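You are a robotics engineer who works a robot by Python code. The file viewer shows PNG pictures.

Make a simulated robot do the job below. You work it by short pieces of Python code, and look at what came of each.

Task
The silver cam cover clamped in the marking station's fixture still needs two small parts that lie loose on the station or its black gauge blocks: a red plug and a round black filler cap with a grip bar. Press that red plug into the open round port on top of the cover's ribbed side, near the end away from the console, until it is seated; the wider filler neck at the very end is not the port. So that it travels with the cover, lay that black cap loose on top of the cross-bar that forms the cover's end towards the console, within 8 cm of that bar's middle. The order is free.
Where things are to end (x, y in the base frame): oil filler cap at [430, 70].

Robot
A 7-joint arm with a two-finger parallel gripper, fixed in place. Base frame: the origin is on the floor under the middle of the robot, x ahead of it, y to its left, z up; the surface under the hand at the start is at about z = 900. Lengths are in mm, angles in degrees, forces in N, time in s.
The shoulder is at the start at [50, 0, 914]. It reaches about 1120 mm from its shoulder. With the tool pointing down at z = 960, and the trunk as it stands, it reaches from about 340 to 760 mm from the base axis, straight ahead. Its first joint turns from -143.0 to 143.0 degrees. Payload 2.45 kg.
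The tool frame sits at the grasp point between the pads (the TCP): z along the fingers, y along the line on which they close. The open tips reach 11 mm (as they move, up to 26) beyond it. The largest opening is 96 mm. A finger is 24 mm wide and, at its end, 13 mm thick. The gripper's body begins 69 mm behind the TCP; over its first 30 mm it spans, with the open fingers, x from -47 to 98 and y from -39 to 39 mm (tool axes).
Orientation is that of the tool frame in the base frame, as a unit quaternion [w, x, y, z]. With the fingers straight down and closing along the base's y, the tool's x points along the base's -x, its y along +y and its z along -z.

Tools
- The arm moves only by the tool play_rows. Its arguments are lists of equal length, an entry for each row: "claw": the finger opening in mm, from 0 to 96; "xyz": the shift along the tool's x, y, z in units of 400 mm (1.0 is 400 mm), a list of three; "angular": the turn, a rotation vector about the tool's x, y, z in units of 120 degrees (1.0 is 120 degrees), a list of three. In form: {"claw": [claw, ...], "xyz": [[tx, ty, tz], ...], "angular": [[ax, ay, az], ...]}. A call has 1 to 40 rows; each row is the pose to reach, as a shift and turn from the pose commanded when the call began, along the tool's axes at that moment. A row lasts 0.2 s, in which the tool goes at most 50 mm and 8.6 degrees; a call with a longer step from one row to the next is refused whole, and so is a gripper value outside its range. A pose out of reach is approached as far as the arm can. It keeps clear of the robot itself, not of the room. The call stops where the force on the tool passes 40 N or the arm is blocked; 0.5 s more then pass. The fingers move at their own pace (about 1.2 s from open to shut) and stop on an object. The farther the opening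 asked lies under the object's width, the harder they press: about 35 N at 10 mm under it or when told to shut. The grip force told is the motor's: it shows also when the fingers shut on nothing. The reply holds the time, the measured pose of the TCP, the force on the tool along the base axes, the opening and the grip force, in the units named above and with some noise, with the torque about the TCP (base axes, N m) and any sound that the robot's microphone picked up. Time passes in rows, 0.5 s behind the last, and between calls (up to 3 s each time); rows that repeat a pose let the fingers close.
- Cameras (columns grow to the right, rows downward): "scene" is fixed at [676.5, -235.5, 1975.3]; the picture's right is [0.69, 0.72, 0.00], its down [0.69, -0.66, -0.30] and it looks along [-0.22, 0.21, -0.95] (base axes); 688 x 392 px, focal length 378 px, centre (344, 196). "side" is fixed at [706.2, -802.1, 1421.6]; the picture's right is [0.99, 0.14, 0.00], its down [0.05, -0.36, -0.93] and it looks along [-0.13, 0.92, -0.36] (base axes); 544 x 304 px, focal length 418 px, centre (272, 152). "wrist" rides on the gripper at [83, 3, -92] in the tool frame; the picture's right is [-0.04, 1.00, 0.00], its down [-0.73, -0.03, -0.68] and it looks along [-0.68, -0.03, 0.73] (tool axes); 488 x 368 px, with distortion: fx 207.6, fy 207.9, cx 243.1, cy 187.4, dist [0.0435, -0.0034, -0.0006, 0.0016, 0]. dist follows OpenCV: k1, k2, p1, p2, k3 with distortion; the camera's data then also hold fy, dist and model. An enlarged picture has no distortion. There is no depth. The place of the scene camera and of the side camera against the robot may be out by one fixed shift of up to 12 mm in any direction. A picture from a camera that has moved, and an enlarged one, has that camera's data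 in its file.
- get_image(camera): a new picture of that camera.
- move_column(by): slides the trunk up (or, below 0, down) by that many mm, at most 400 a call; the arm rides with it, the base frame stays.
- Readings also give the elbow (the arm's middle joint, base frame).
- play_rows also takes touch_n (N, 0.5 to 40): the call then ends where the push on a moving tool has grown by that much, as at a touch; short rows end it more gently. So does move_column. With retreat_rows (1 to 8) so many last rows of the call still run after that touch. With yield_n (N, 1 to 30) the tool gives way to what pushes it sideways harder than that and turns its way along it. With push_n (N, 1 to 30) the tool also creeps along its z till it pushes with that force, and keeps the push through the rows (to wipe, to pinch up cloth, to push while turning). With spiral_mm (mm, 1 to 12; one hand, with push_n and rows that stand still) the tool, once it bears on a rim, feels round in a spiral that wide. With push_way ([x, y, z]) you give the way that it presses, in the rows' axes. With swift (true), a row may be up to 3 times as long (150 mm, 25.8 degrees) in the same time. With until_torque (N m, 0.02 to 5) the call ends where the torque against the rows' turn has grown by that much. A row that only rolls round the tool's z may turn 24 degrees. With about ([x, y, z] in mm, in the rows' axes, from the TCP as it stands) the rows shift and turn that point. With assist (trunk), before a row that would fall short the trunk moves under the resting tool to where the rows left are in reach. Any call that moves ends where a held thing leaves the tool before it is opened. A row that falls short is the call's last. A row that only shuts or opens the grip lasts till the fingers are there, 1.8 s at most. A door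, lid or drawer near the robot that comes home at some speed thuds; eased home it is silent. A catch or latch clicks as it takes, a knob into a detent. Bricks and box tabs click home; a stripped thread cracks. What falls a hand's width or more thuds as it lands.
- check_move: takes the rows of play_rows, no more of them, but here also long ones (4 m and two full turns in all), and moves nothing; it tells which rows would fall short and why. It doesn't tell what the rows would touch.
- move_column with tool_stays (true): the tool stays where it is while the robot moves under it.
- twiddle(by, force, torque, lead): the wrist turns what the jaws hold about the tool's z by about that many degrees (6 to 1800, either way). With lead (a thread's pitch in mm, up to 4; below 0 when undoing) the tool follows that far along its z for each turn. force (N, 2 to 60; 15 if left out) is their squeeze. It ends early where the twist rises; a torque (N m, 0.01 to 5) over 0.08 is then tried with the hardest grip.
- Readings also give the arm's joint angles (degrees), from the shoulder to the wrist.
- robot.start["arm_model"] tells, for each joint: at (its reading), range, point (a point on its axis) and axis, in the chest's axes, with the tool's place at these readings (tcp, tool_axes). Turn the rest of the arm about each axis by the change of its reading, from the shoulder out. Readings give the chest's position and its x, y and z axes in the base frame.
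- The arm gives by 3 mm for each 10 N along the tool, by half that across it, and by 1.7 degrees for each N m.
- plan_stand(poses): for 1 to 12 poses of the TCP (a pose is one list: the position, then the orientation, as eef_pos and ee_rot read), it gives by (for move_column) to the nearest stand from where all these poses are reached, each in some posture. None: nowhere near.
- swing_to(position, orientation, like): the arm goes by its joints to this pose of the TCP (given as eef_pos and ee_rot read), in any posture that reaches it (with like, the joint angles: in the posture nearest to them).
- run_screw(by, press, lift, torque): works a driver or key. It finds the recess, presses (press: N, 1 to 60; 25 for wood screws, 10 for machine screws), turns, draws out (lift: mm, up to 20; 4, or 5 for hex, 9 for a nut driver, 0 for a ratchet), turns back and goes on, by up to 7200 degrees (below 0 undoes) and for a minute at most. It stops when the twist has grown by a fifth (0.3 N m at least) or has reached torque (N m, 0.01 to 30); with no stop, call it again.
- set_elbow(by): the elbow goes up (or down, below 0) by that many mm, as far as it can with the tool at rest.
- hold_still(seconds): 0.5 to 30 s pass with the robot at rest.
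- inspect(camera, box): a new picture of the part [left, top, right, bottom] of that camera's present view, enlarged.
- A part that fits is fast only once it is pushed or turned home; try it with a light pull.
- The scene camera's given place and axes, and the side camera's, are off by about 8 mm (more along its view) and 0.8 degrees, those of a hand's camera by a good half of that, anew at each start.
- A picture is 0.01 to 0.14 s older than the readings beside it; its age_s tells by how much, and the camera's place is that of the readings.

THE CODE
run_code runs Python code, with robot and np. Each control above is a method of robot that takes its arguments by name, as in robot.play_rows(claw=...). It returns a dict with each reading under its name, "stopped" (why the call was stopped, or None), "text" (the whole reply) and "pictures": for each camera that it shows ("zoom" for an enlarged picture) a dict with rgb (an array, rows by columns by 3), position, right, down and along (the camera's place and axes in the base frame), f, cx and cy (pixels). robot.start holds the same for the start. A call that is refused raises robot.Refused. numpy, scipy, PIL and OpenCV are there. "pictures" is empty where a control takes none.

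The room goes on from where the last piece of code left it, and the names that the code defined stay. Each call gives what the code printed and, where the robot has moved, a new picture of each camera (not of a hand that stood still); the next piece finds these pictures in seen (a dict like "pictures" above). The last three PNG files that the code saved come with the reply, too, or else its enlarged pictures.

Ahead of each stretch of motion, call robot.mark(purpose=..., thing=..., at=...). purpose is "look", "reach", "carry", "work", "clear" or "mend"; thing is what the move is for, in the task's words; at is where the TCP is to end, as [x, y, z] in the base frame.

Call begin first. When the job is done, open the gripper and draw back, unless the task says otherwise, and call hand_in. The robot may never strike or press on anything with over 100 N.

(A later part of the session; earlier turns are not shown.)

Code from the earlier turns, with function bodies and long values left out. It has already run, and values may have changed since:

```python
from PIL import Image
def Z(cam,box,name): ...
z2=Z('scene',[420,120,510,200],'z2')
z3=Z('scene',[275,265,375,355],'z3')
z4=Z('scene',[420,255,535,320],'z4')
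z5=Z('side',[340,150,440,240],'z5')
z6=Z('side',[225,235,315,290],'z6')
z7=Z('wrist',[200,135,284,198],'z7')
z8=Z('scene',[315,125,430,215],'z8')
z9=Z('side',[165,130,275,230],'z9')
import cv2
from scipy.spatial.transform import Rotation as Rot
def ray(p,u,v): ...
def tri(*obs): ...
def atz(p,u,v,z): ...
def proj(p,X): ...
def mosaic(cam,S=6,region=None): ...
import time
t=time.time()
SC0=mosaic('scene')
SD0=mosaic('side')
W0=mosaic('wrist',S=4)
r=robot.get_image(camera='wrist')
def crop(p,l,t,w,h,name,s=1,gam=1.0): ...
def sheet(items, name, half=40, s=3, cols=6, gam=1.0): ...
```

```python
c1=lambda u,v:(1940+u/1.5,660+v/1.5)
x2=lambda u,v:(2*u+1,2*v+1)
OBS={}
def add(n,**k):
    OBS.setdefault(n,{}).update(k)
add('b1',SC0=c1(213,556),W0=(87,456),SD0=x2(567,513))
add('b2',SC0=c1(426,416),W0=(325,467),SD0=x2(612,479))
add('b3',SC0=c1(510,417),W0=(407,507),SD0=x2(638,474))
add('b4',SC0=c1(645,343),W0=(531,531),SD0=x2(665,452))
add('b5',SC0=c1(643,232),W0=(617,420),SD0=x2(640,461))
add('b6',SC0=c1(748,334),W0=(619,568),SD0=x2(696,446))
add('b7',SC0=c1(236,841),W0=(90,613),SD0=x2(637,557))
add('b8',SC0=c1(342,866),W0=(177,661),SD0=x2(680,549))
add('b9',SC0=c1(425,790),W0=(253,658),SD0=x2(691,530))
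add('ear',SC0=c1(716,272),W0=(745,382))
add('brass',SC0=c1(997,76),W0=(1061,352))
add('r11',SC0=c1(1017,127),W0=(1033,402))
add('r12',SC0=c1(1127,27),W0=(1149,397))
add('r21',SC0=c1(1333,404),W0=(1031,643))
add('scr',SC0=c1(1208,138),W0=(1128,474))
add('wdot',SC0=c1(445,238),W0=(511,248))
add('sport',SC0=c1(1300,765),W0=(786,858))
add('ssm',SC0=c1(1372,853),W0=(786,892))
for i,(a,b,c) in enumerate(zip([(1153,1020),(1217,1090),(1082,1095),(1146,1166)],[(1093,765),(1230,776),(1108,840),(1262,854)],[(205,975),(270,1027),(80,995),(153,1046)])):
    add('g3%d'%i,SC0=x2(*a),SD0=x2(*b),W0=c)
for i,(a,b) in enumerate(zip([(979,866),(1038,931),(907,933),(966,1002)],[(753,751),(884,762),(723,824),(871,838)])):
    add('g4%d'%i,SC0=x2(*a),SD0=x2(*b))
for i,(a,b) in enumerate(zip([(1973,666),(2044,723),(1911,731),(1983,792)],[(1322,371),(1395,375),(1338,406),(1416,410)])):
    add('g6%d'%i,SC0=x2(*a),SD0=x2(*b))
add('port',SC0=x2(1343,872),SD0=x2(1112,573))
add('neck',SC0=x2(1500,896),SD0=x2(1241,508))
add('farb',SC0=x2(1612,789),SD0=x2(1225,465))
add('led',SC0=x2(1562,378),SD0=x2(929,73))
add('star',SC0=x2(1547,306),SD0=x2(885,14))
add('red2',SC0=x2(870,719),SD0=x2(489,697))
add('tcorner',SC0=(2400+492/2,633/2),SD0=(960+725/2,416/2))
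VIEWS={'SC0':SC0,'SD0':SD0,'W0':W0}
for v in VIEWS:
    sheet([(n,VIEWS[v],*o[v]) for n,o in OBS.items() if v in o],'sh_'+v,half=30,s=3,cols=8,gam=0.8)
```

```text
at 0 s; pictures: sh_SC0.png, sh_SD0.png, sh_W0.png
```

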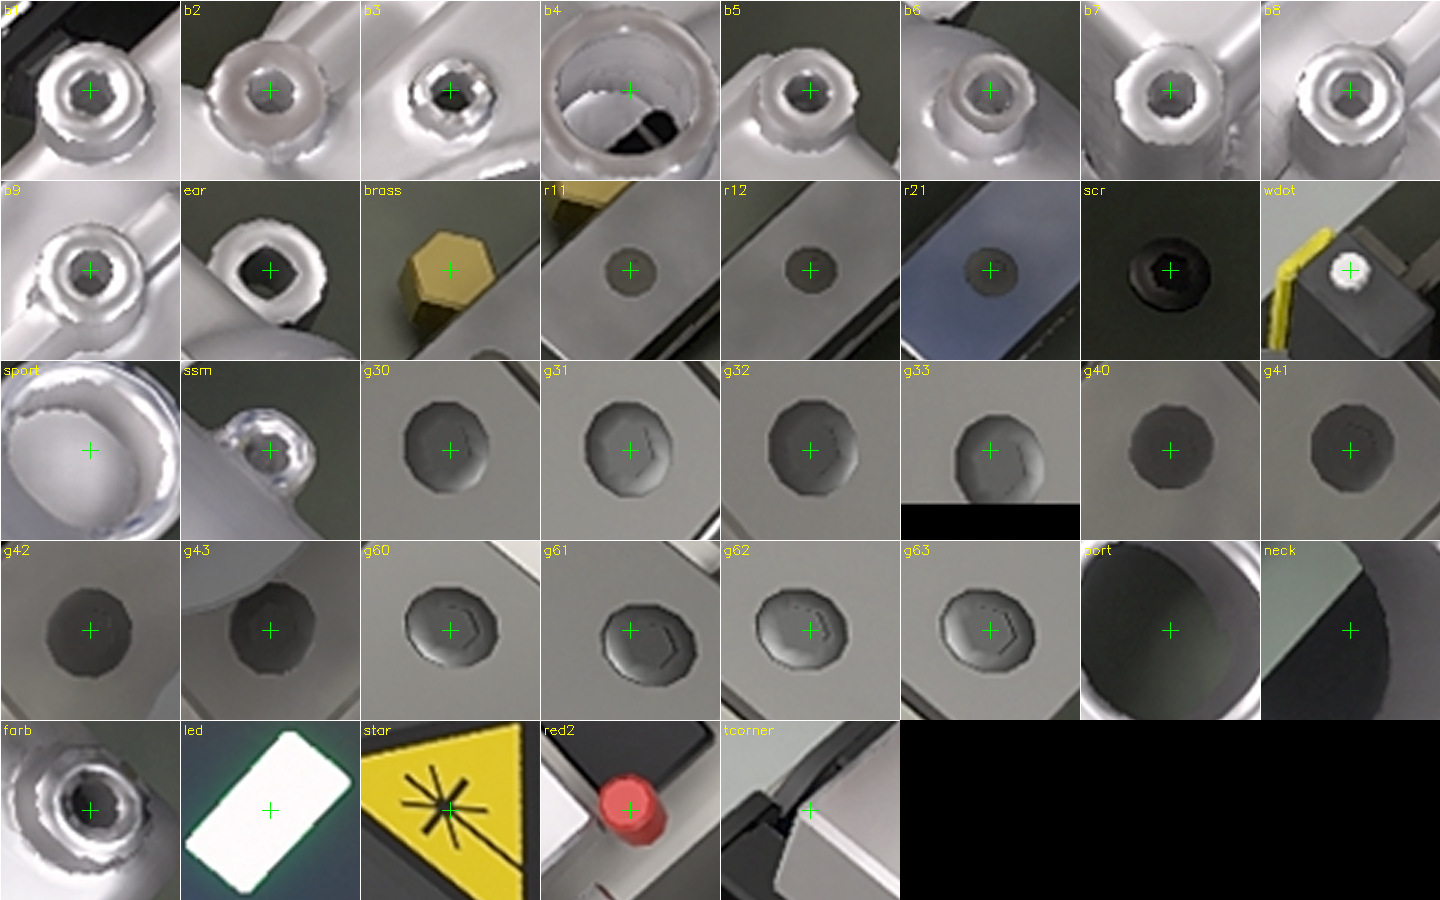

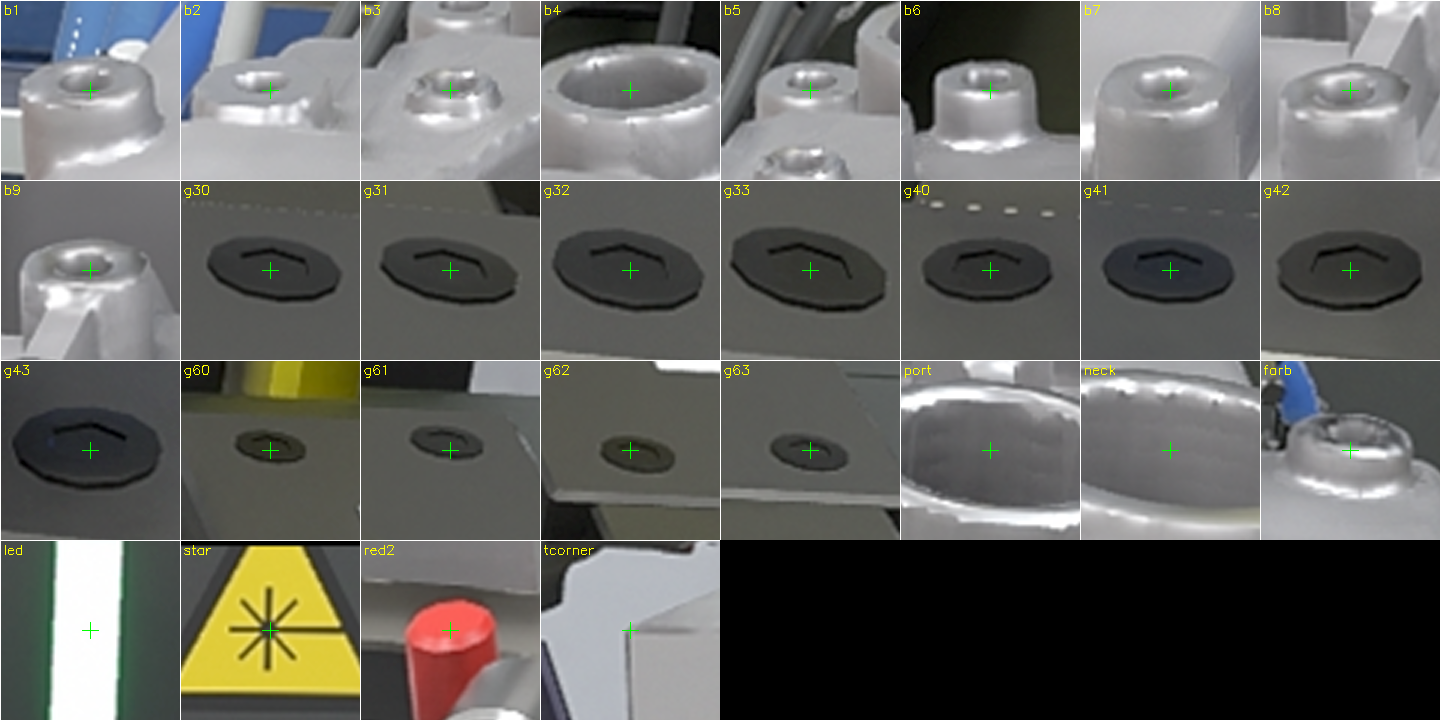

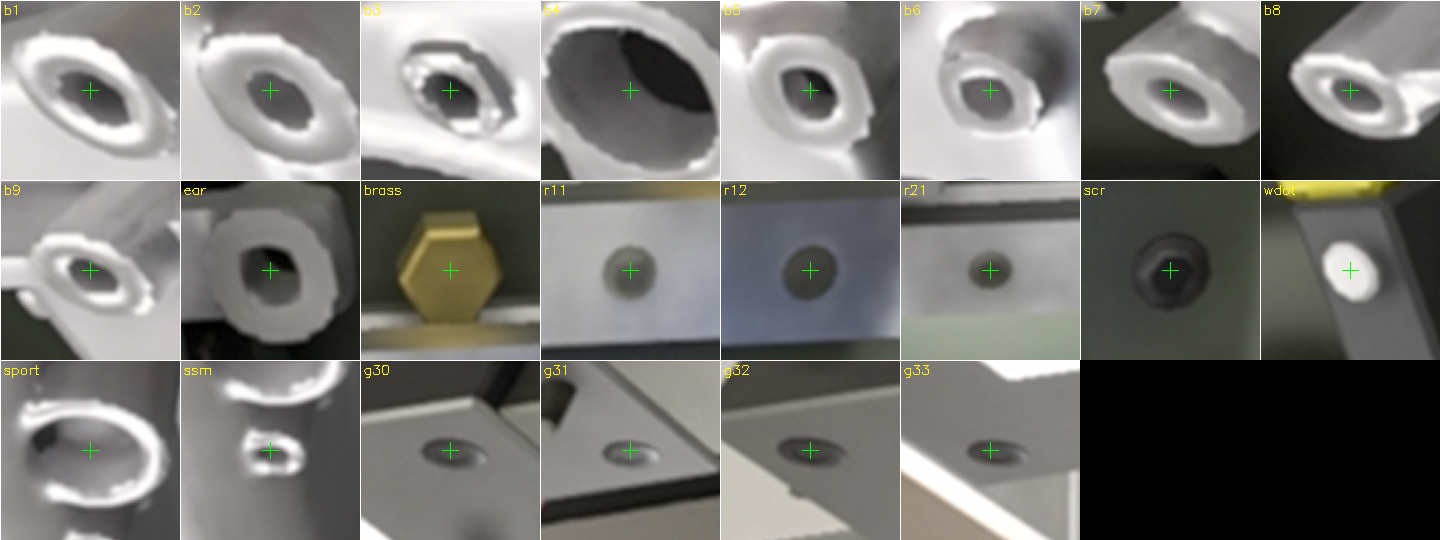

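```python
from scipy.optimize import least_squares
def nudge(v,d,s=3):
    for n,(a,b) in d.items():
        u,w=OBS[n][v];OBS[n][v]=(u+a/s,w+b/s)
nudge('SC0',dict(b1=(2,1),b4=(0,2),b5=(-1,1),b7=(1,2),b8=(1,3),b9=(0,2),ear=(-2,0),brass=(2,-1),r21=(1,1),scr=(0,2),g30=(-4,-3),g31=(-2,-1),g32=(3,-3),g33=(9,11),g40=(1,-4),g41=(2,-2),g42=(-1,2),g43=(2,-2),g60=(1,-3),g61=(18,15),g62=(-9,0),g63=(-3,0),farb=(3,-5),star=(-5,-3),led=(-2,1),tcorner=(-6,0),red2=(-2,-4)))
nudge('SD0',dict(b1=(-4,-9),b2=(-8,-8),b3=(2,-6),b4=(2,-7),b5=(1,-10),b6=(-4,-12),b7=(-5,-5),b8=(-5,0),b9=(-7,-5),g30=(4,-3),g31=(-1,-3),g32=(-2,-3),g33=(-2,-3),g40=(-2,-3),g41=(-1,-3),g42=(0,-3),g43=(-4,-5),g60=(0,-5),g61=(-3,-9),g62=(7,3),g63=(-1,1),farb=(2,-14),red2=(2,-5),star=(-2,-1),tcorner=(-3,0),led=(-3,0)))
nudge('W0',dict(b1=(2,6),b2=(9,8),b3=(0,3),b4=(2,7),b5=(-2,3),b6=(-2,5),b7=(7,8),b8=(4,5),b9=(3,4),ear=(0,5),brass=(0,8),r11=(0,2),r12=(0,2),g30=(4,3),g31=(1,3),g32=(2,2),g33=(7,3),ssm=(3,4),sport=(3,4)))
for n in ('sport',): OBS.pop(n)
def quatR(q): return Rot.from_quat([q[1],q[2],q[3],q[0]]).as_matrix()
def camR(p):
    R=np.array([p['right'],p['down'],p['along']]).T
    U,_,Vt=np.linalg.svd(R);return U@Vt
R_DOWN=np.diag([-1.,1,-1])
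# wrist mount (nominal) from the start
R_tc=quatR([-0.0002,-0.0002,1,0]).T@camR(W0); t_tc=np.array([83.4,3.3,-92.3])
def toolpose(p):
    R=camR(p)@R_tc.T;return np.array(p['position'])-R@t_tc,R
print(toolpose(W0))
CAL={'scene':np.zeros(6),'side':np.zeros(6),'wrist':np.zeros(6)}
def corr(p,cal=None,cam=None):
    c=(cal or CAL)[cam or p['cam']];R=camR(p)
    R2=R@Rot.from_rotvec(np.radians(c[:3])).as_matrix()
    q=dict(p);q.update(position=np.array(p['position'])+R@c[3:],right=R2[:,0],down=R2[:,1],along=R2[:,2]);return q
T0=toolpose(W0)
# gripper observations: view, toolpose, function of params -> tool point, pixel, sigma
GOBS=[('SC0',T0,lambda g:[0,-g[1],g[2]],(2400+198/2,647/2),3),
('SD0',T0,lambda g:[0,-g[1],g[2]],(960+492/2,591/2),2),
('SC0',T0,lambda g:[-g[0],-g[1],g[2]],(2400+261/2,686/2),2),
('SD0',T0,lambda g:[-g[0],-g[1],g[2]],(960+559/2,594/2),2),
('SD0',T0,lambda g:[-g[0],g[1],g[2]],(960+704/2,520/2),2),
('W0',T0,lambda g:[g[0],-g[1],g[2]],(373,830),2),
('W0',T0,lambda g:[g[0],g[1],g[2]],(1516,790),2),
('SD0',T0,lambda g:[0,48,11],(960+646/2,733/2),3),
('W0',T0,lambda g:[11,-48,10.5],(618,602),8),
('W0',T0,lambda g:[11,48,10.5],(1272,575),8),
]
def bundle(skip=()):
    names=[n for n,o in OBS.items() if len(o)>=2 and n not in skip]
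    X0=np.array([tri(*[(corr(VIEWS[v]),*uv) for v,uv in OBS[n].items()])[0] for n in names])
    wv=[v for v in VIEWS if VIEWS[v]['cam']=='wrist']
    x0=np.r_[CAL['scene'],CAL['side'],CAL['wrist'],14,60,-35,X0.ravel()]
    def res(x,show=False):
        cal={'scene':x[:6],'side':x[6:12],'wrist':x[12:18]};g=x[18:21];X=x[21:].reshape(-1,3)
        V={v:corr(p,cal) for v,p in VIEWS.items()};r=[]
        for n,P in zip(names,X):
            e={v:(proj(V[v],P)-uv) for v,uv in OBS[n].items()}
            for v in e:
                dist=np.linalg.norm(P-V[v]['position'])
                sg=np.hypot(1.2,(0.25*V[v]['f']/dist) if V[v]['cam']=='wrist' else 0)
                r+=list(e[v]/sg)
            if show: print(n,P.round(1),{v:tuple(a.round(1).tolist()) for v,a in e.items()})
        for v,(t,R),fn,uv,sg in GOBS:
            e=proj(V[v],t+R@np.array(fn(g),float))-uv;r+=list(e/sg)
            if show: print('G',v,e)
        r+=list(x[:3]/0.6)+list(x[3:6]/9)+list(x[6:9]/0.6)+list(x[9:12]/9)+list(x[12:15]/0.35)+list(x[15:18]/3.5)
        return np.array(r)
    s=least_squares(res,x0,loss='soft_l1',f_scale=2)
    CAL.update(scene=s.x[:6],side=s.x[6:12],wrist=s.x[12:18])
    cov=np.linalg.inv(s.jac.T@s.jac);sd=np.sqrt(np.diag(cov))
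    res(s.x,True);print(CAL,s.x[18:21],'sd',sd[:21],'cost',s.cost)
    return dict(zip(names,s.x[21:].reshape(-1,3))),dict(zip(names,sd[21:].reshape(-1,3)))
PTS,SDS=bundle()
print(SDS['port'],SDS['r21'],SDS['g40'])
```

```text
(array([ 388.46,  305.93, 1227.17]), array([[-1., -0., -0.],
       [-0.,  1., -0.],
       [ 0.,  0., -1.]]))
b1 [ 420.9   -1.1 1038.9] {'SC0': (0.2, 0.1), 'W0': (-0.1, -0.0), 'SD0': (-0.0, 0.0)}
b2 [ 430.9   76.3 1034.1] {'SC0': (0.2, 0.1), 'W0': (0.0, 0.2), 'SD0': (-0.4, 0.1)}
b3 [ 447.9   95.1 1031.4] {'SC0': (0.7, 0.2), 'W0': (-0.2, -0.1), 'SD0': (-0.3, 0.1)}
b4 [ 459.2  139.4 1033.9] {'SC0': (-1.1, 0.1), 'W0': (0.6, 0.2), 'SD0': (0.3, -0.3)}
b5 [ 427.1  175.5 1010.1] {'SC0': (-0.4, 0.1), 'W0': (0.2, -0.2), 'SD0': (0.4, -0.2)}
b6 [ 478.1  165.5 1030.9] {'SC0': (0.2, 0.3), 'W0': (0.2, 0.3), 'SD0': (-0.6, -0.0)}
b7 [ 487.3  -55.3 1034.2] {'SC0': (0.4, 0.3), 'W0': (-0.0, -0.1), 'SD0': (-0.3, -0.1)}
b8 [ 513.2  -38.3 1033.1] {'SC0': (0.1, -0.3), 'W0': (-0.1, 0.2), 'SD0': (0.0, 0.3)}
b9 [ 513.1   -5.1 1032.8] {'SC0': (0.2, -0.5), 'W0': (-0.4, 0.1), 'SD0': (0.3, 0.4)}
ear [437.1 209.6 947.2] {'SC0': (-0.1, -0.0), 'W0': (0.1, 0.1)}
brass [443.9 351.4 907.5] {'SC0': (0.1, -0.0), 'W0': (-0.1, -0.1)}
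r11 [463.2 337.8 914.2] {'SC0': (0.1, -0.0), 'W0': (-0.1, -0.1)}
r12 [463.5 393.9 913.7] {'SC0': (0.3, -0.1), 'W0': (-0.3, -0.2)}
r21 [605.8 337.6 914.2] {'SC0': (0.1, -0.0), 'W0': (-0.1, -0.0)}
scr [509. 390. 899.] {'SC0': (-0.3, 0.1), 'W0': (0.3, 0.3)}
wdot [375.9 143.3 976.2] {'SC0': (0.1, 0.0), 'W0': (-0.1, -0.1)}
ssm [ 713.1  184.7 1013.7] {'SC0': (-0.3, 0.1), 'W0': (0.3, 0.3)}
g30 [ 782.4 -224.  1014.2] {'SC0': (0.2, 0.0), 'SD0': (-0.0, 0.0), 'W0': (-0.2, -0.1)}
g31 [ 852.7 -224.1 1014.4] {'SC0': (0.2, -0.0), 'SD0': (-0.1, 0.1), 'W0': (-0.1, 0.3)}
g32 [ 782.4 -301.3 1026.6] {'SC0': (0.2, 0.2), 'SD0': (-0.2, -0.0), 'W0': (-0.0, -0.2)}
g33 [ 852.6 -301.3 1026.5] {'SC0': (0.3, 1.0), 'SD0': (-0.6, -0.2), 'W0': (0.3, -0.4)}
g40 [ 601.6 -243.  1018.3] {'SC0': (0.2, 0.2), 'SD0': (-0.2, -0.0)}
g41 [ 671.9 -243.1 1018.4] {'SC0': (0.1, 0.1), 'SD0': (-0.1, -0.0)}
g42 [ 601.6 -320.3 1030.6] {'SC0': (0.1, 0.1), 'SD0': (-0.1, -0.0)}
g43 [ 671.8 -320.4 1030.6] {'SC0': (-0.0, -0.0), 'SD0': (0.0, 0.0)}
g60 [1058.5  475.8 1026.2] {'SC0': (0.1, 0.1), 'SD0': (-0.2, 0.0)}
g61 [1128.9  475.7 1026. ] {'SC0': (0.1, 0.2), 'SD0': (-0.3, 0.0)}
g62 [1058.5  398.4 1014. ] {'SC0': (-0.0, -0.0), 'SD0': (0.1, -0.0)}
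g63 [1128.8  398.5 1013.9] {'SC0': (0.1, 0.2), 'SD0': (-0.3, 0.0)}
port [ 806.3  -35.4 1034.8] {'SC0': (-1.0, -1.1), 'SD0': (1.4, -0.0)}
neck [ 898.5   34.1 1057.3] {'SC0': (-1.0, -1.4), 'SD0': (1.8, -0.1)}
farb [ 912.   170.9 1037.6] {'SC0': (0.1, 0.2), 'SD0': (-0.2, 0.0)}
led [ 659.9  221.5 1329.8] {'SC0': (0.3, 0.3), 'SD0': (-0.5, -0.0)}
star [ 624.7  221.5 1372.9] {'SC0': (0.1, 0.1), 'SD0': (-0.2, -0.0)}
red2 [ 450.3 -228.3 1029.1] {'SC0': (-0.5, -0.3), 'SD0': (0.3, 0.1)}
tcorner [ 435.8  257.6 1298.6] {'SC0': (-0.3, -0.2), 'SD0': (0.4, 0.1)}
G SC0 [ 3.57 -2.18]
G SD0 [2.21 0.21]
G SC0 [-1.22  0.55]
G SD0 [-0.41 -0.49]
G SD0 [-0.28  0.26]
G W0 [-0.25 -0.71]
G W0 [0.04 0.42]
G SD0 [-1.99 -0.3 ]
G W0 [8.56 2.49]
G W0 [-4.    3.52]
{'scene': array([-0.51, -1.  , -0.21,  0.73,  4.17,  2.18]), 'side': array([-0.56,  0.66, -0.11,  2.1 ,  7.57,  6.72]), 'wrist': array([-0.19,  0.17,  0.4 ,  3.32,  6.46,  0.5 ])} [ 13.38  60.96 -36.09] sd [0.23 0.23 0.21 3.64 4.03 5.41 0.18 0.18 0.27 3.61 3.89 6.8  0.26 0.22
 0.12 0.52 0.87 1.14 0.65 0.77 1.06] cost 15.63367211794192
[3.01 2.73 2.61] [2.19 1.55 2.77] [2.49 3.49 2.52]
at 0 s; pictures: none, as the robot has not moved
```

```python
crop(SC0,2600,250,1000,1000,'c1',s=1.4,gam=0.75)
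crop(SD0,1280,150,900,750,'c2',s=1.6,gam=0.75)
crop(W0,840,440,520,660,'c3',s=2,gam=0.75)
```

```text
at 0 s; pictures: c1.png, c2.png, c3.png
```

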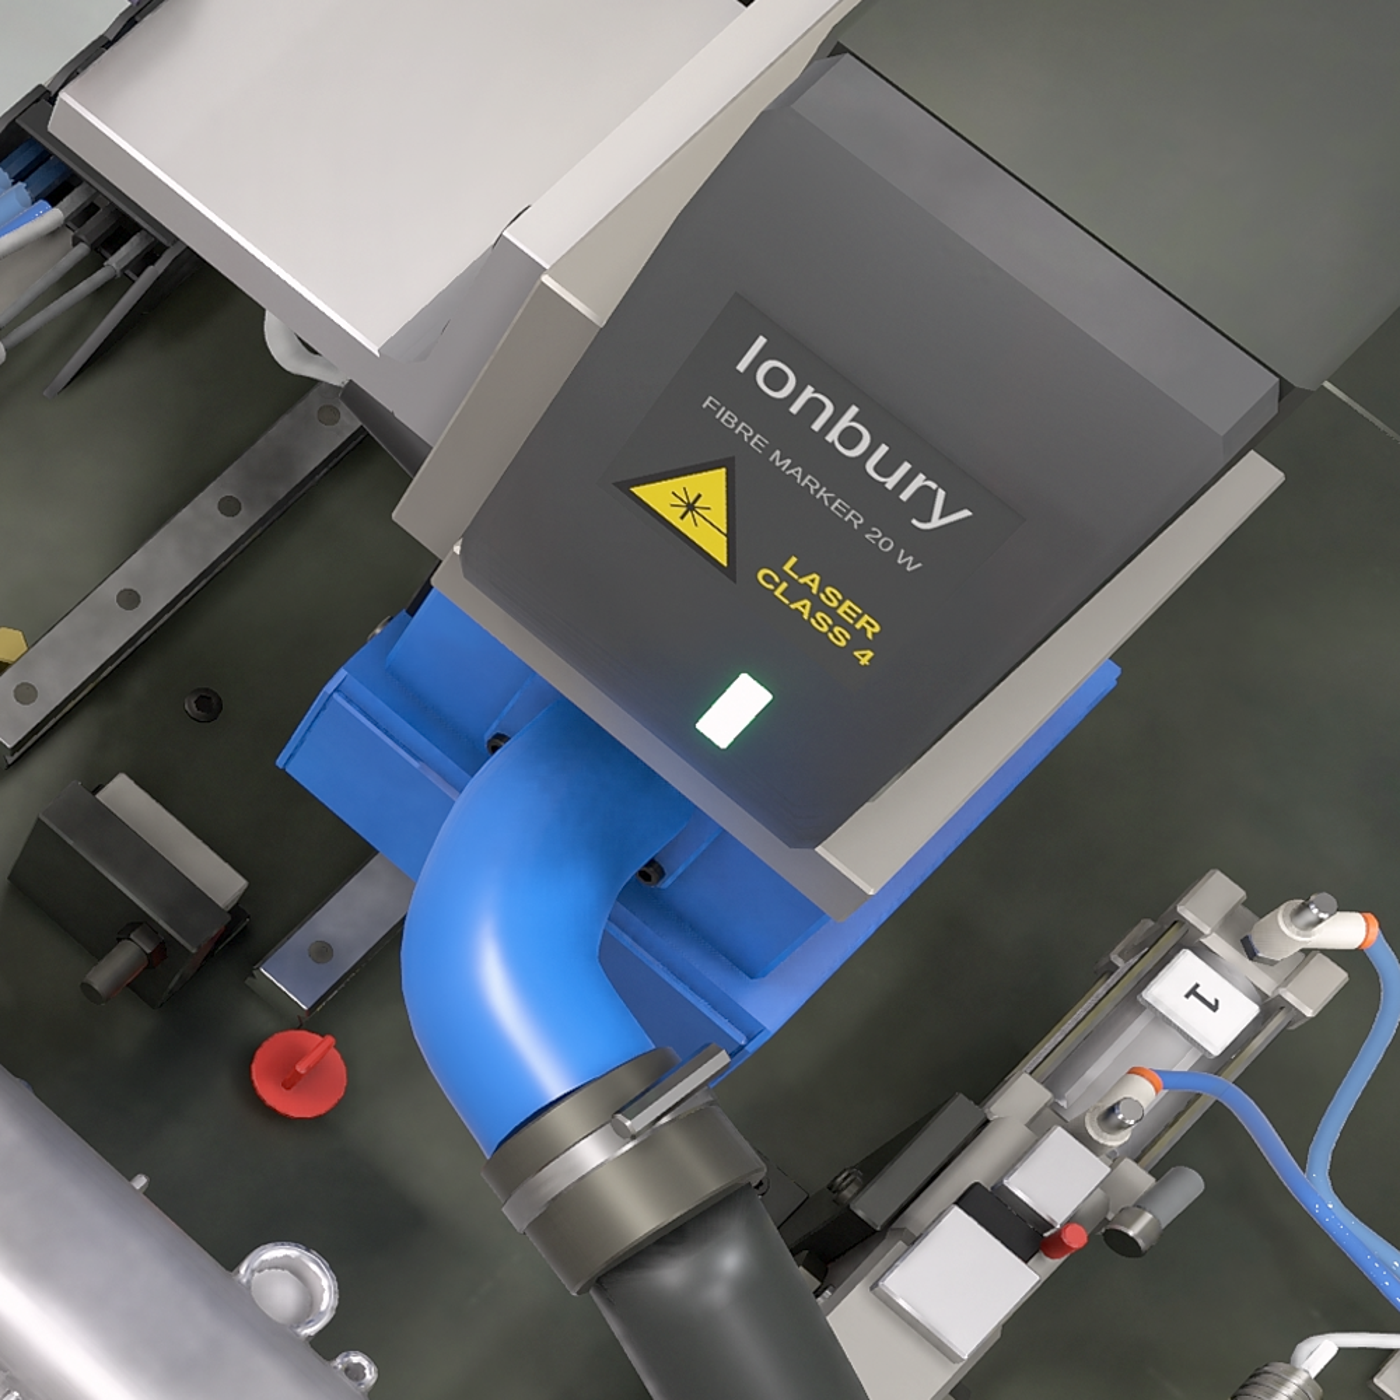

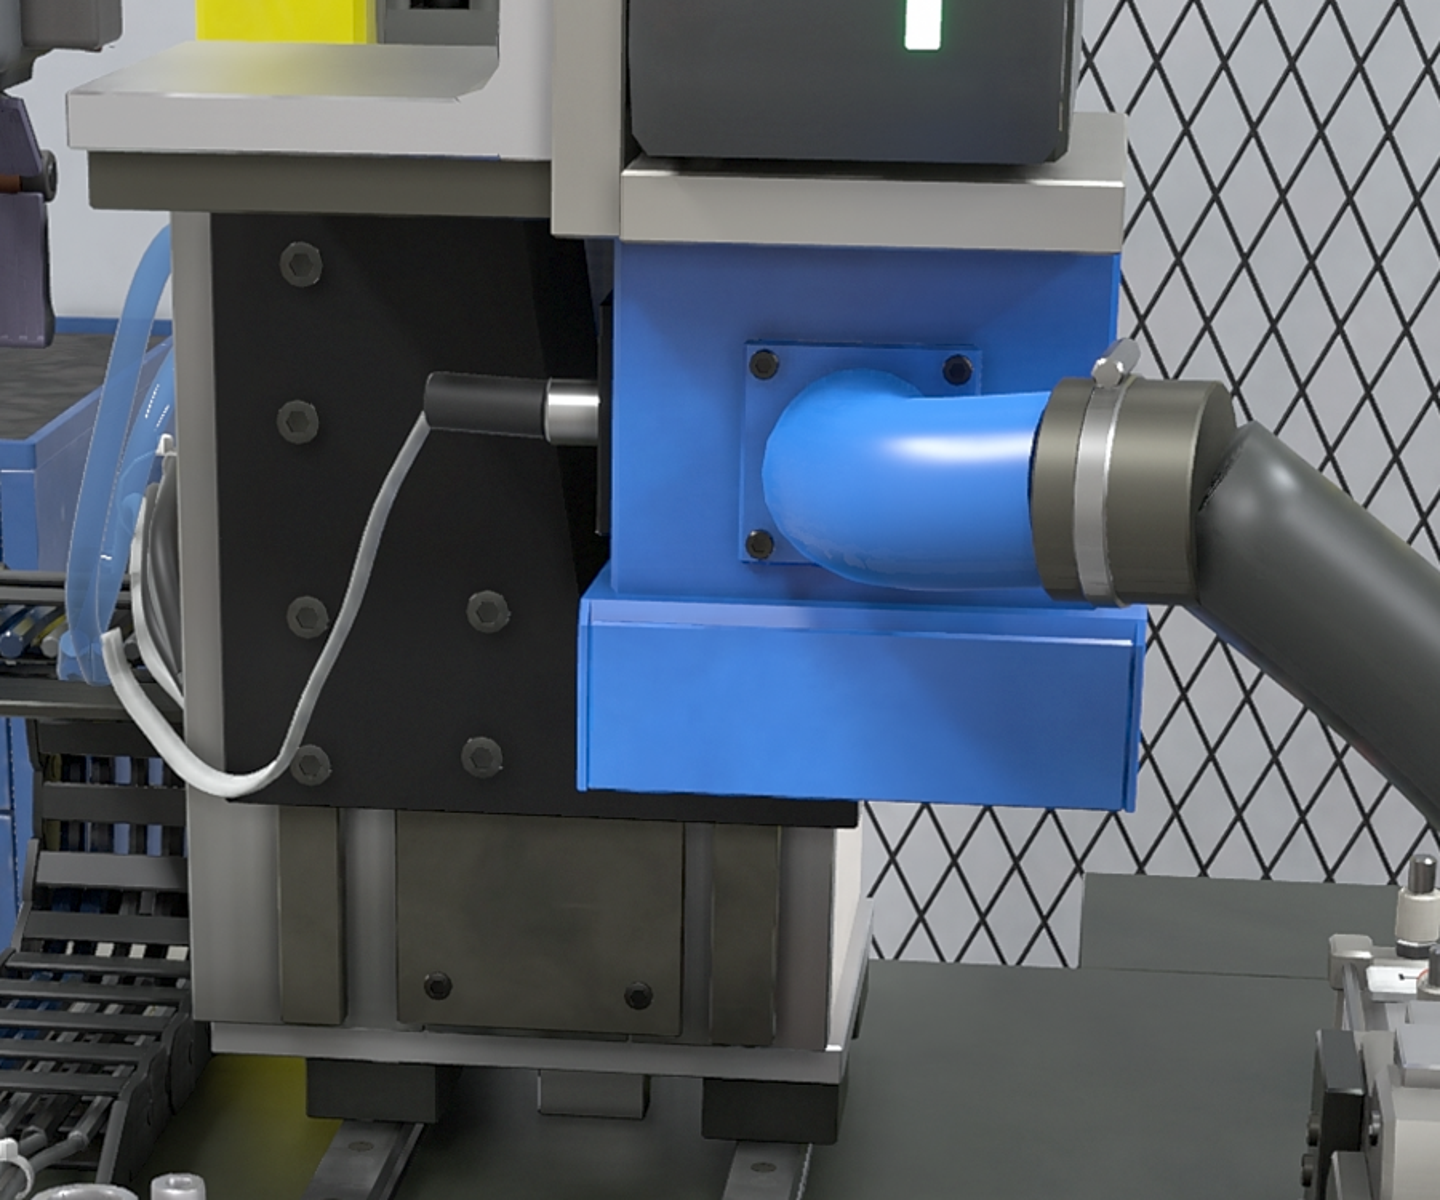

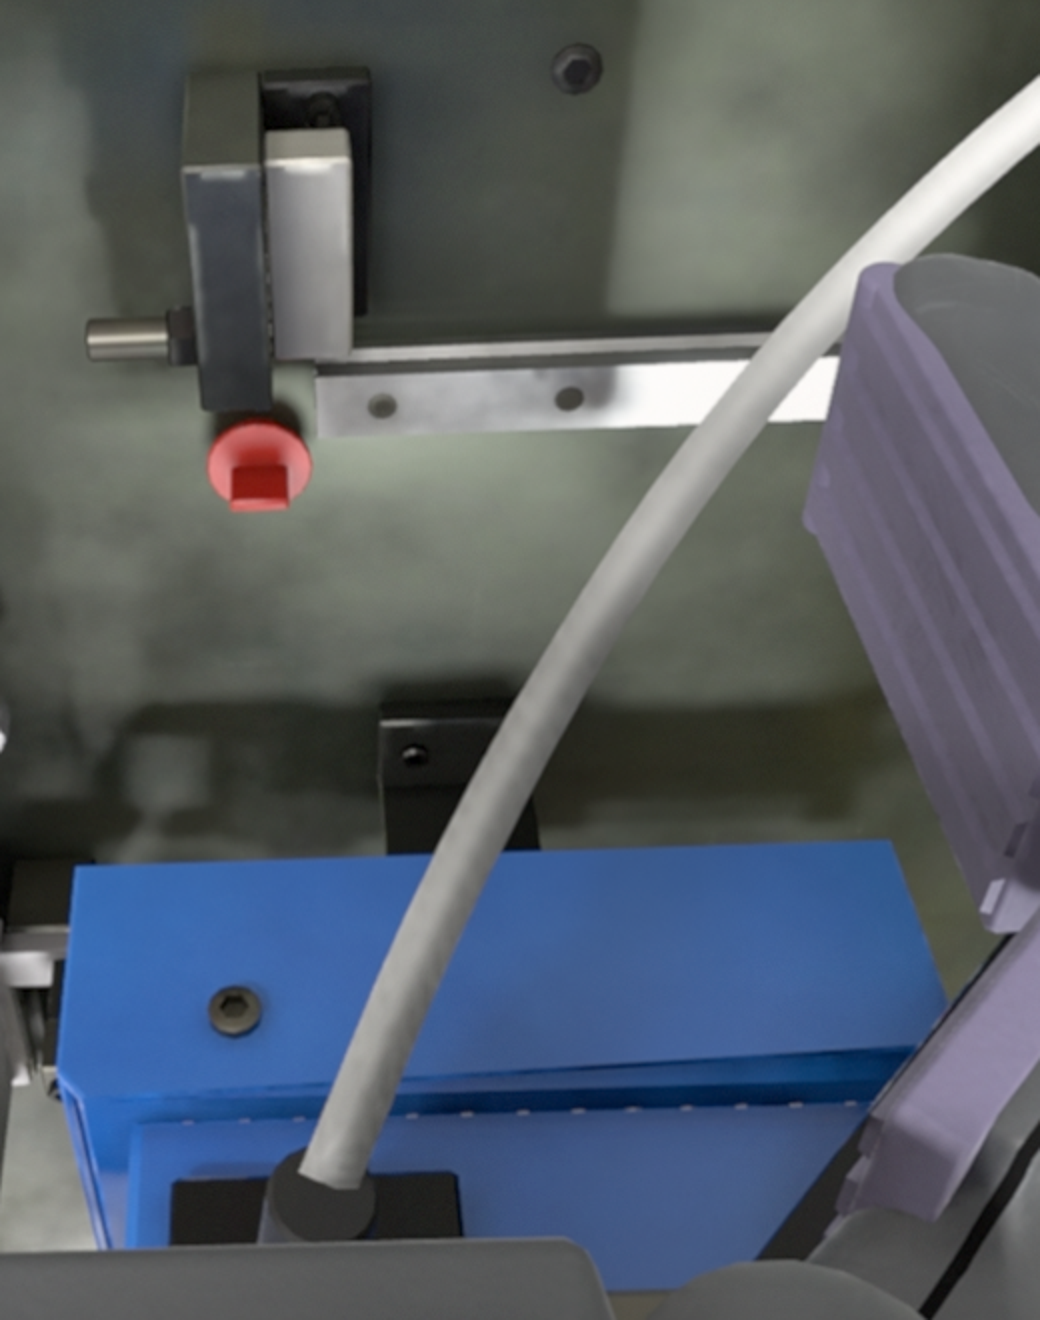

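```python
A=corr(SC0);B=corr(SD0);C=corr(W0)
a=lambda u,v:(A,2600+u/1.4,250+v/1.4)
b=lambda u,v:(B,1280+u/1.6,150+v/1.6)
c=lambda u,v:(C,840+u/2,440+v/2)
def atplane(p,u,v,ax,val):
    o,d=ray(p,u,v);return o+d*(val-o[ax])/d[ax]
print('hood low near',tri(a(277,765),b(578,790),c(76,867)))
H=tri(a(277,765),b(578,790),c(76,867))[0]
print('hood low +y',atplane(*c(891,841),0,H[0]))
print('hood low +x',atplane(*b(1134,811),1,H[1]))
print('hood top near',tri(a(337,670),b(582,598)))
print('elbow screw',tri(a(497,745),b(763,365)),tri(a(650,872),b(957,370)))
print('grey plate corner',tri(a(874,893),b(1123,184)))
print('grey plate2 corner',tri(a(393,517),b(552,234)))
print('connector end',tri(b(428,402),c(323,1195)))
print('stop block',tri(a(39,815),c(184,170)),tri(a(78,781),c(262,168)),tri(a(190,955),c(202,408)),tri(a(232,918),c(271,408)))
print('stop pad',tri(a(122,772),c(349,158)),tri(a(249,882),c(351,357)))
print('stop pin end',tri(a(93,990),c(87,340)))
print('plug disc',tri(a(298.5,1073.5),c(260,465)))
print('plug tab top',tri(a(298,1070),c(231,507)),tri(a(331,1038),c(289,506)))
print('rail end',tri(a(261,966),c(317,378)),tri(a(310,1009),c(319,438)))
print('carriage screws',tri(b(487,610),(C,1697,720)),tri(b(482,757),(C,1487,738)),tri(b(307,617),(C,1555,585)),tri(b(310,764),(C,1480,507)),tri(b(297,422),(C,1697,720)),tri(b(300,263),(C,1855,890)))
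print('shelf under corner',atplane(*b(90,207),1,260),atplane(*b(68,148),1,257.6))
print('hose clamp',tri(a(624,1127),b(1108,372)))
# cable
cw=[(1005,1025),(1040,930),(1090,830),(1150,730),(1230,625),(1330,530),(1450,430),(1600,345),(1750,280),(1895,215)]
cs=[(425,420),(385,500),(360,580),(335,650),(305,710),(280,765),(240,787),(190,770),(140,720),(110,640)]
from scipy.interpolate import interp1d
csi=interp1d(np.arange(len(cs)),np.array(cs),axis=0)(np.linspace(0,len(cs)-1,200))
for u,v in cw:
    best=min((tri((C,u,v),b(*q)) for q in csi),key=lambda r:r[1][0]);print('cable',best)
crop(SC0,2760,965,110,105,'c1',s=8,gam=0.9)
zz=robot.inspect(camera='wrist',box=[225,155,260,182])['pictures']['zoom'];zz['cam']='wrist'
crop(zz,0,0,488,372,'c2',s=2)
```

```text
hood low near (array([ 571.25,  264.78, 1114.32]), [0.4, 0.3, 0.1])
hood low +y [ 571.25  426.38 1114.25]
hood low +x [ 723.02  264.78 1115.03]
hood top near (array([ 570.86,  267.88, 1167.4 ]), [0.4, 0.4])
elbow screw (array([ 621.66,  237.33, 1236.72]), [0.1, 0.1]) (array([ 671.02,  237.72, 1236.8 ]), [0.2, 0.2])
grey plate corner (array([ 710.66,  240.68, 1283.69]), [0.1, 0.1])
grey plate2 corner (array([ 565.53,  247.48, 1266.96]), [0.2, 0.2])
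connector end (array([ 521.93,  311.89, 1211.44]), [0.3, 0.3])
stop block (array([506.36, 286.38, 950.65]), [0.2, 0.2]) (array([506.85, 305.67, 950.72]), [0.0, 0.0]) (array([578.28, 285.56, 949.49]), [0.6, 0.6]) (array([578.84, 305.1 , 950.74]), [0.2, 0.2])
stop pad (array([512.85, 327.51, 935.91]), [0.0, 0.0]) (array([572.56, 327.51, 936.6 ]), [0.1, 0.1])
stop pin end (array([562.23, 255.73, 939.29]), [0.4, 0.4])
plug disc (array([630.9 , 299.73, 908.34]), [0.1, 0.1])
plug tab top (array([630.93, 290.61, 928.47]), [0.3, 0.3]) (array([631.1 , 308.15, 928.58]), [0.5, 0.5])
rail end (array([594.84, 318.27, 914.03]), [0.1, 0.1]) (array([617.67, 318.56, 913.29]), [0.1, 0.1])
carriage screws (array([ 505.52,  554.25, 1102.36]), [7.1, 7.1]) (array([ 520.21,  494.83, 1076.09]), [18.9, 18.9]) (array([ 452.03,  483.21, 1108.19]), [0.1, 0.1]) (array([ 452.07,  483.35, 1058.14]), [0.2, 0.2]) (array([ 449.93,  483.37, 1172.39]), [0.0, 0.0]) (array([ 451.65,  483.67, 1222.75]), [0.4, 0.4])
shelf under corner [ 440.22  260.   1269.25] [ 435.49  257.6  1284.6 ]
hose clamp (array([ 709.29,  173.86, 1248.16]), [0.0, 0.0])
cable (array([ 521.38,  312.75, 1207.07]), [1.2, 1.2])
cable (array([ 509.77,  324.01, 1186.02]), [0.2, 0.2])
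cable (array([ 498.23,  340.53, 1159.15]), [0.2, 0.2])
cable (array([ 485.5 ,  361.79, 1129.58]), [0.1, 0.1])
cable (array([ 468.43,  390.91, 1098.86]), [0.0, 0.0])
cable (array([ 450.91,  427.52, 1071.37]), [0.0, 0.0])
cable (array([ 424.57,  463.97, 1057.2 ]), [0.1, 0.1])
cable (array([ 401.19,  502.25, 1054.69]), [0.0, 0.0])
cable (array([ 386.79,  543.17, 1048.14]), [0.0, 0.0])
cable (array([ 372.17,  577.44, 1045.29]), [0.0, 0.0])
at 0 s; pictures: c1.png, c2.png
```

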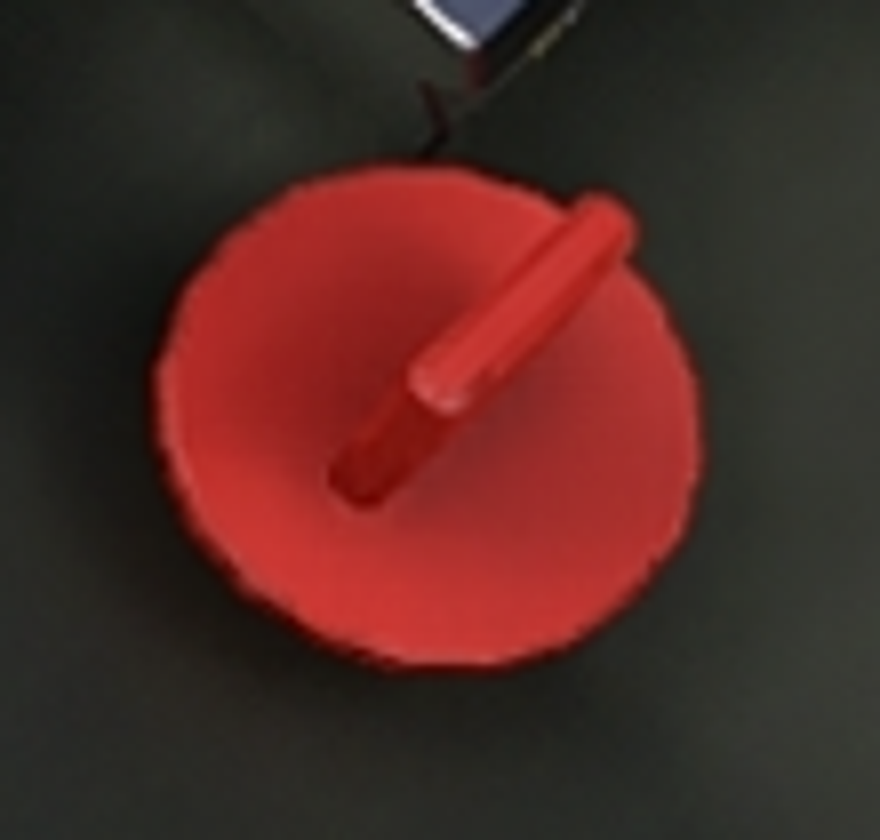

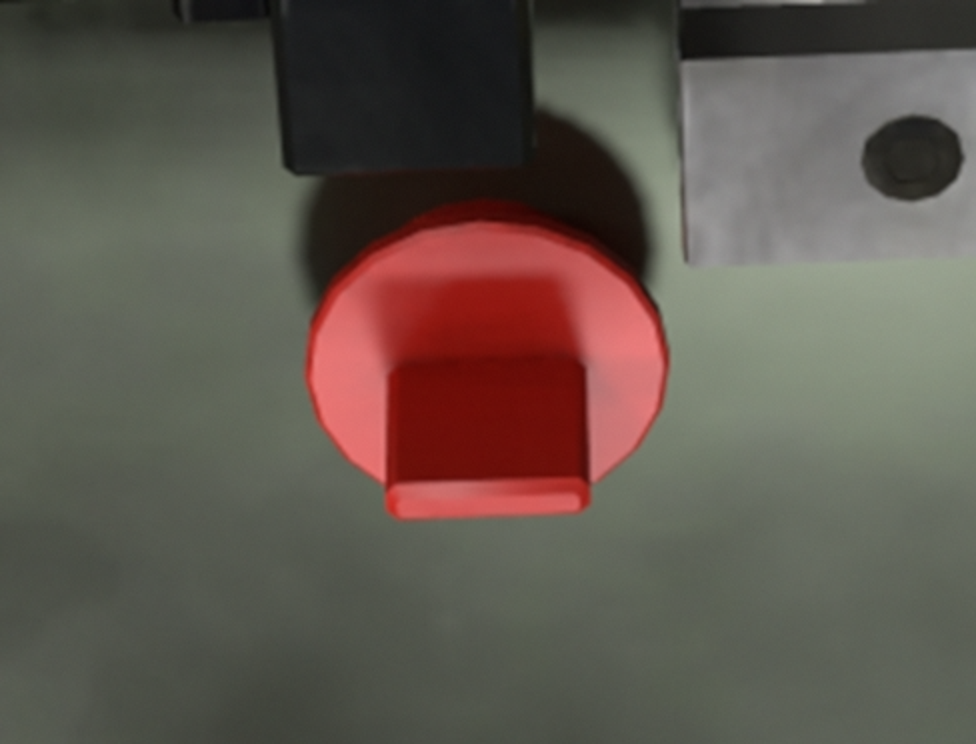

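```python
crop(W0,640,300,260,720,'c1',s=2,gam=0.9)
crop(SD0,1040,860,480,420,'c2',s=3,gam=1.3)
crop(W0,20,330,660,380,'c3',s=2.4,gam=1.6)
print('rib1',tri((A,*c1(903,428)),(C,750,556)),'rib2',tri((A,*c1(1143,646)),(C,784,704)))
print('bump1',tri((A,*c1(828,487)),(B,*x2(749,465))),'bump2',tri((A,*c1(952,602)),(B,*x2(808,467))))
t0,R0=T0
for n,(u,v),y in [('cam left',(80,208),-8),('cam top',(145,135),-8),('cam bottom',(150,290),-8),('cable',(170,92),3),('body tl',(405,165),-33),('body bl',(418,385),-33),('body br',(635,395),-36),('box tr',(755,183),-20),('box br',(762,362),-20),('box far',(793,345),20),('fl l',(395,135),-8),('fl r',(720,130),8),('up l',(403,50),-8),('up r',(706,50),8),('tip',(515,815),-55),('kn l',(431,590),-61),('kn top',(490,555),-61)]:
    P=atplane(B,960+u/2,v/2,1,t0[1]+y);print(n,R0.T@(P-t0))
# exact chain model
def rx(a):c_,s_=np.cos(a),np.sin(a);return np.array([[1,0,0],[0,c_,-s_],[0,s_,c_]])
def ry(a):c_,s_=np.cos(a),np.sin(a);return np.array([[c_,0,s_],[0,1,0],[-s_,0,c_]])
def rz(a):c_,s_=np.cos(a),np.sin(a);return np.array([[c_,-s_,0],[s_,c_,0],[0,0,1]])
def fk(q,chest=1000.,s5=1,s7=1):
    q=np.radians(q);P=[];Rs=[]
    p=np.array([49.6,-0.3,chest]);R=rz(-q[0])
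    for i in range(3): P.append(p);R=R@ry(q[1]);Rs.append(R);p=p+70*R[:,2]
    for i in range(2): P.append(p);R=R@rx(q[2]);Rs.append(R);p=p+70*R[:,2]
    for i in range(4): P.append(p);R=R@ry(q[3]);Rs.append(R);p=p+70*R[:,2]
    P.append(p);R=R@rz(s5*q[4]);Rs.append(R);p=p+60*R[:,2]
    for i in range(3): P.append(p);R=R@ry(q[5]);Rs.append(R);p=p+(70 if i<2 else 60)*R[:,2]
    P.append(p);R=R@rz(s7*q[6]);Rs.append(R);p=p+151.6*R[:,2];P.append(p)
    return p,R,np.array(P),Rs
am=robot.start['arm_model']
p,R,P,_=fk(am['at'],0);print(p,R,P,sep='\n')
```

```text
rib1 (array([516.35, 201.64, 964.33]), [5.8, 5.8]) rib2 (array([616.22, 200.44, 960.08]), [9.0, 9.0])
bump1 (array([ 526.75,  151.29, 1020.43]), [0.1, 0.1]) bump2 (array([ 576.85,  150.49, 1021.93]), [0.4, 0.4])
cam left [ 104.92   -7.96 -108.1 ]
cam top [  88.92   -7.96 -123.38]
cam bottom [ 90.52  -7.96 -91.23]
cable [  86.6     3.03 -131.72]
body tl [  23.28  -32.99 -119.55]
body bl [ 23.31 -32.99 -74.91]
body br [-25.01 -36.01 -74.09]
box tr [ -48.67  -20.02 -116.21]
box br [-48.82 -20.02 -79.8 ]
box far [-46.02  19.98 -79.67]
fl l [  33.09   -7.99 -124.12]
fl r [ -34.37    7.99 -125.22]
up l [  30.2    -7.99 -141.36]
up r [ -31.95    7.99 -141.48]
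tip [  0.42 -55.    11.89]
kn l [ 14.2  -60.99 -36.04]
kn top [  0.94 -61.   -43.57]
[388.68 305.4  229.92]
[[-1.  0.  0.]
 [ 0.  1.  0.]
 [-0.  0. -1.]]
[[ 49.6   -0.3    0.  ]
 [ 54.89   3.71  69.68]
 [ 65.41  11.7  138.43]
 [ 81.08  23.59 205.61]
 [ 94.77  38.05 272.71]
 [106.45  55.06 339.6 ]
 [130.97  81.56 399.57]
 [166.81 115.91 448.92]
 [211.77 156.   484.59]
 [263.05 199.33 504.39]
 [307.01 236.48 521.36]
 [357.56 279.18 498.51]
 [388.61 305.39 441.52]
 [388.63 305.4  381.52]
 [388.68 305.4  229.92]]
at 0 s; pictures: c1.png, c2.png, c3.png
```

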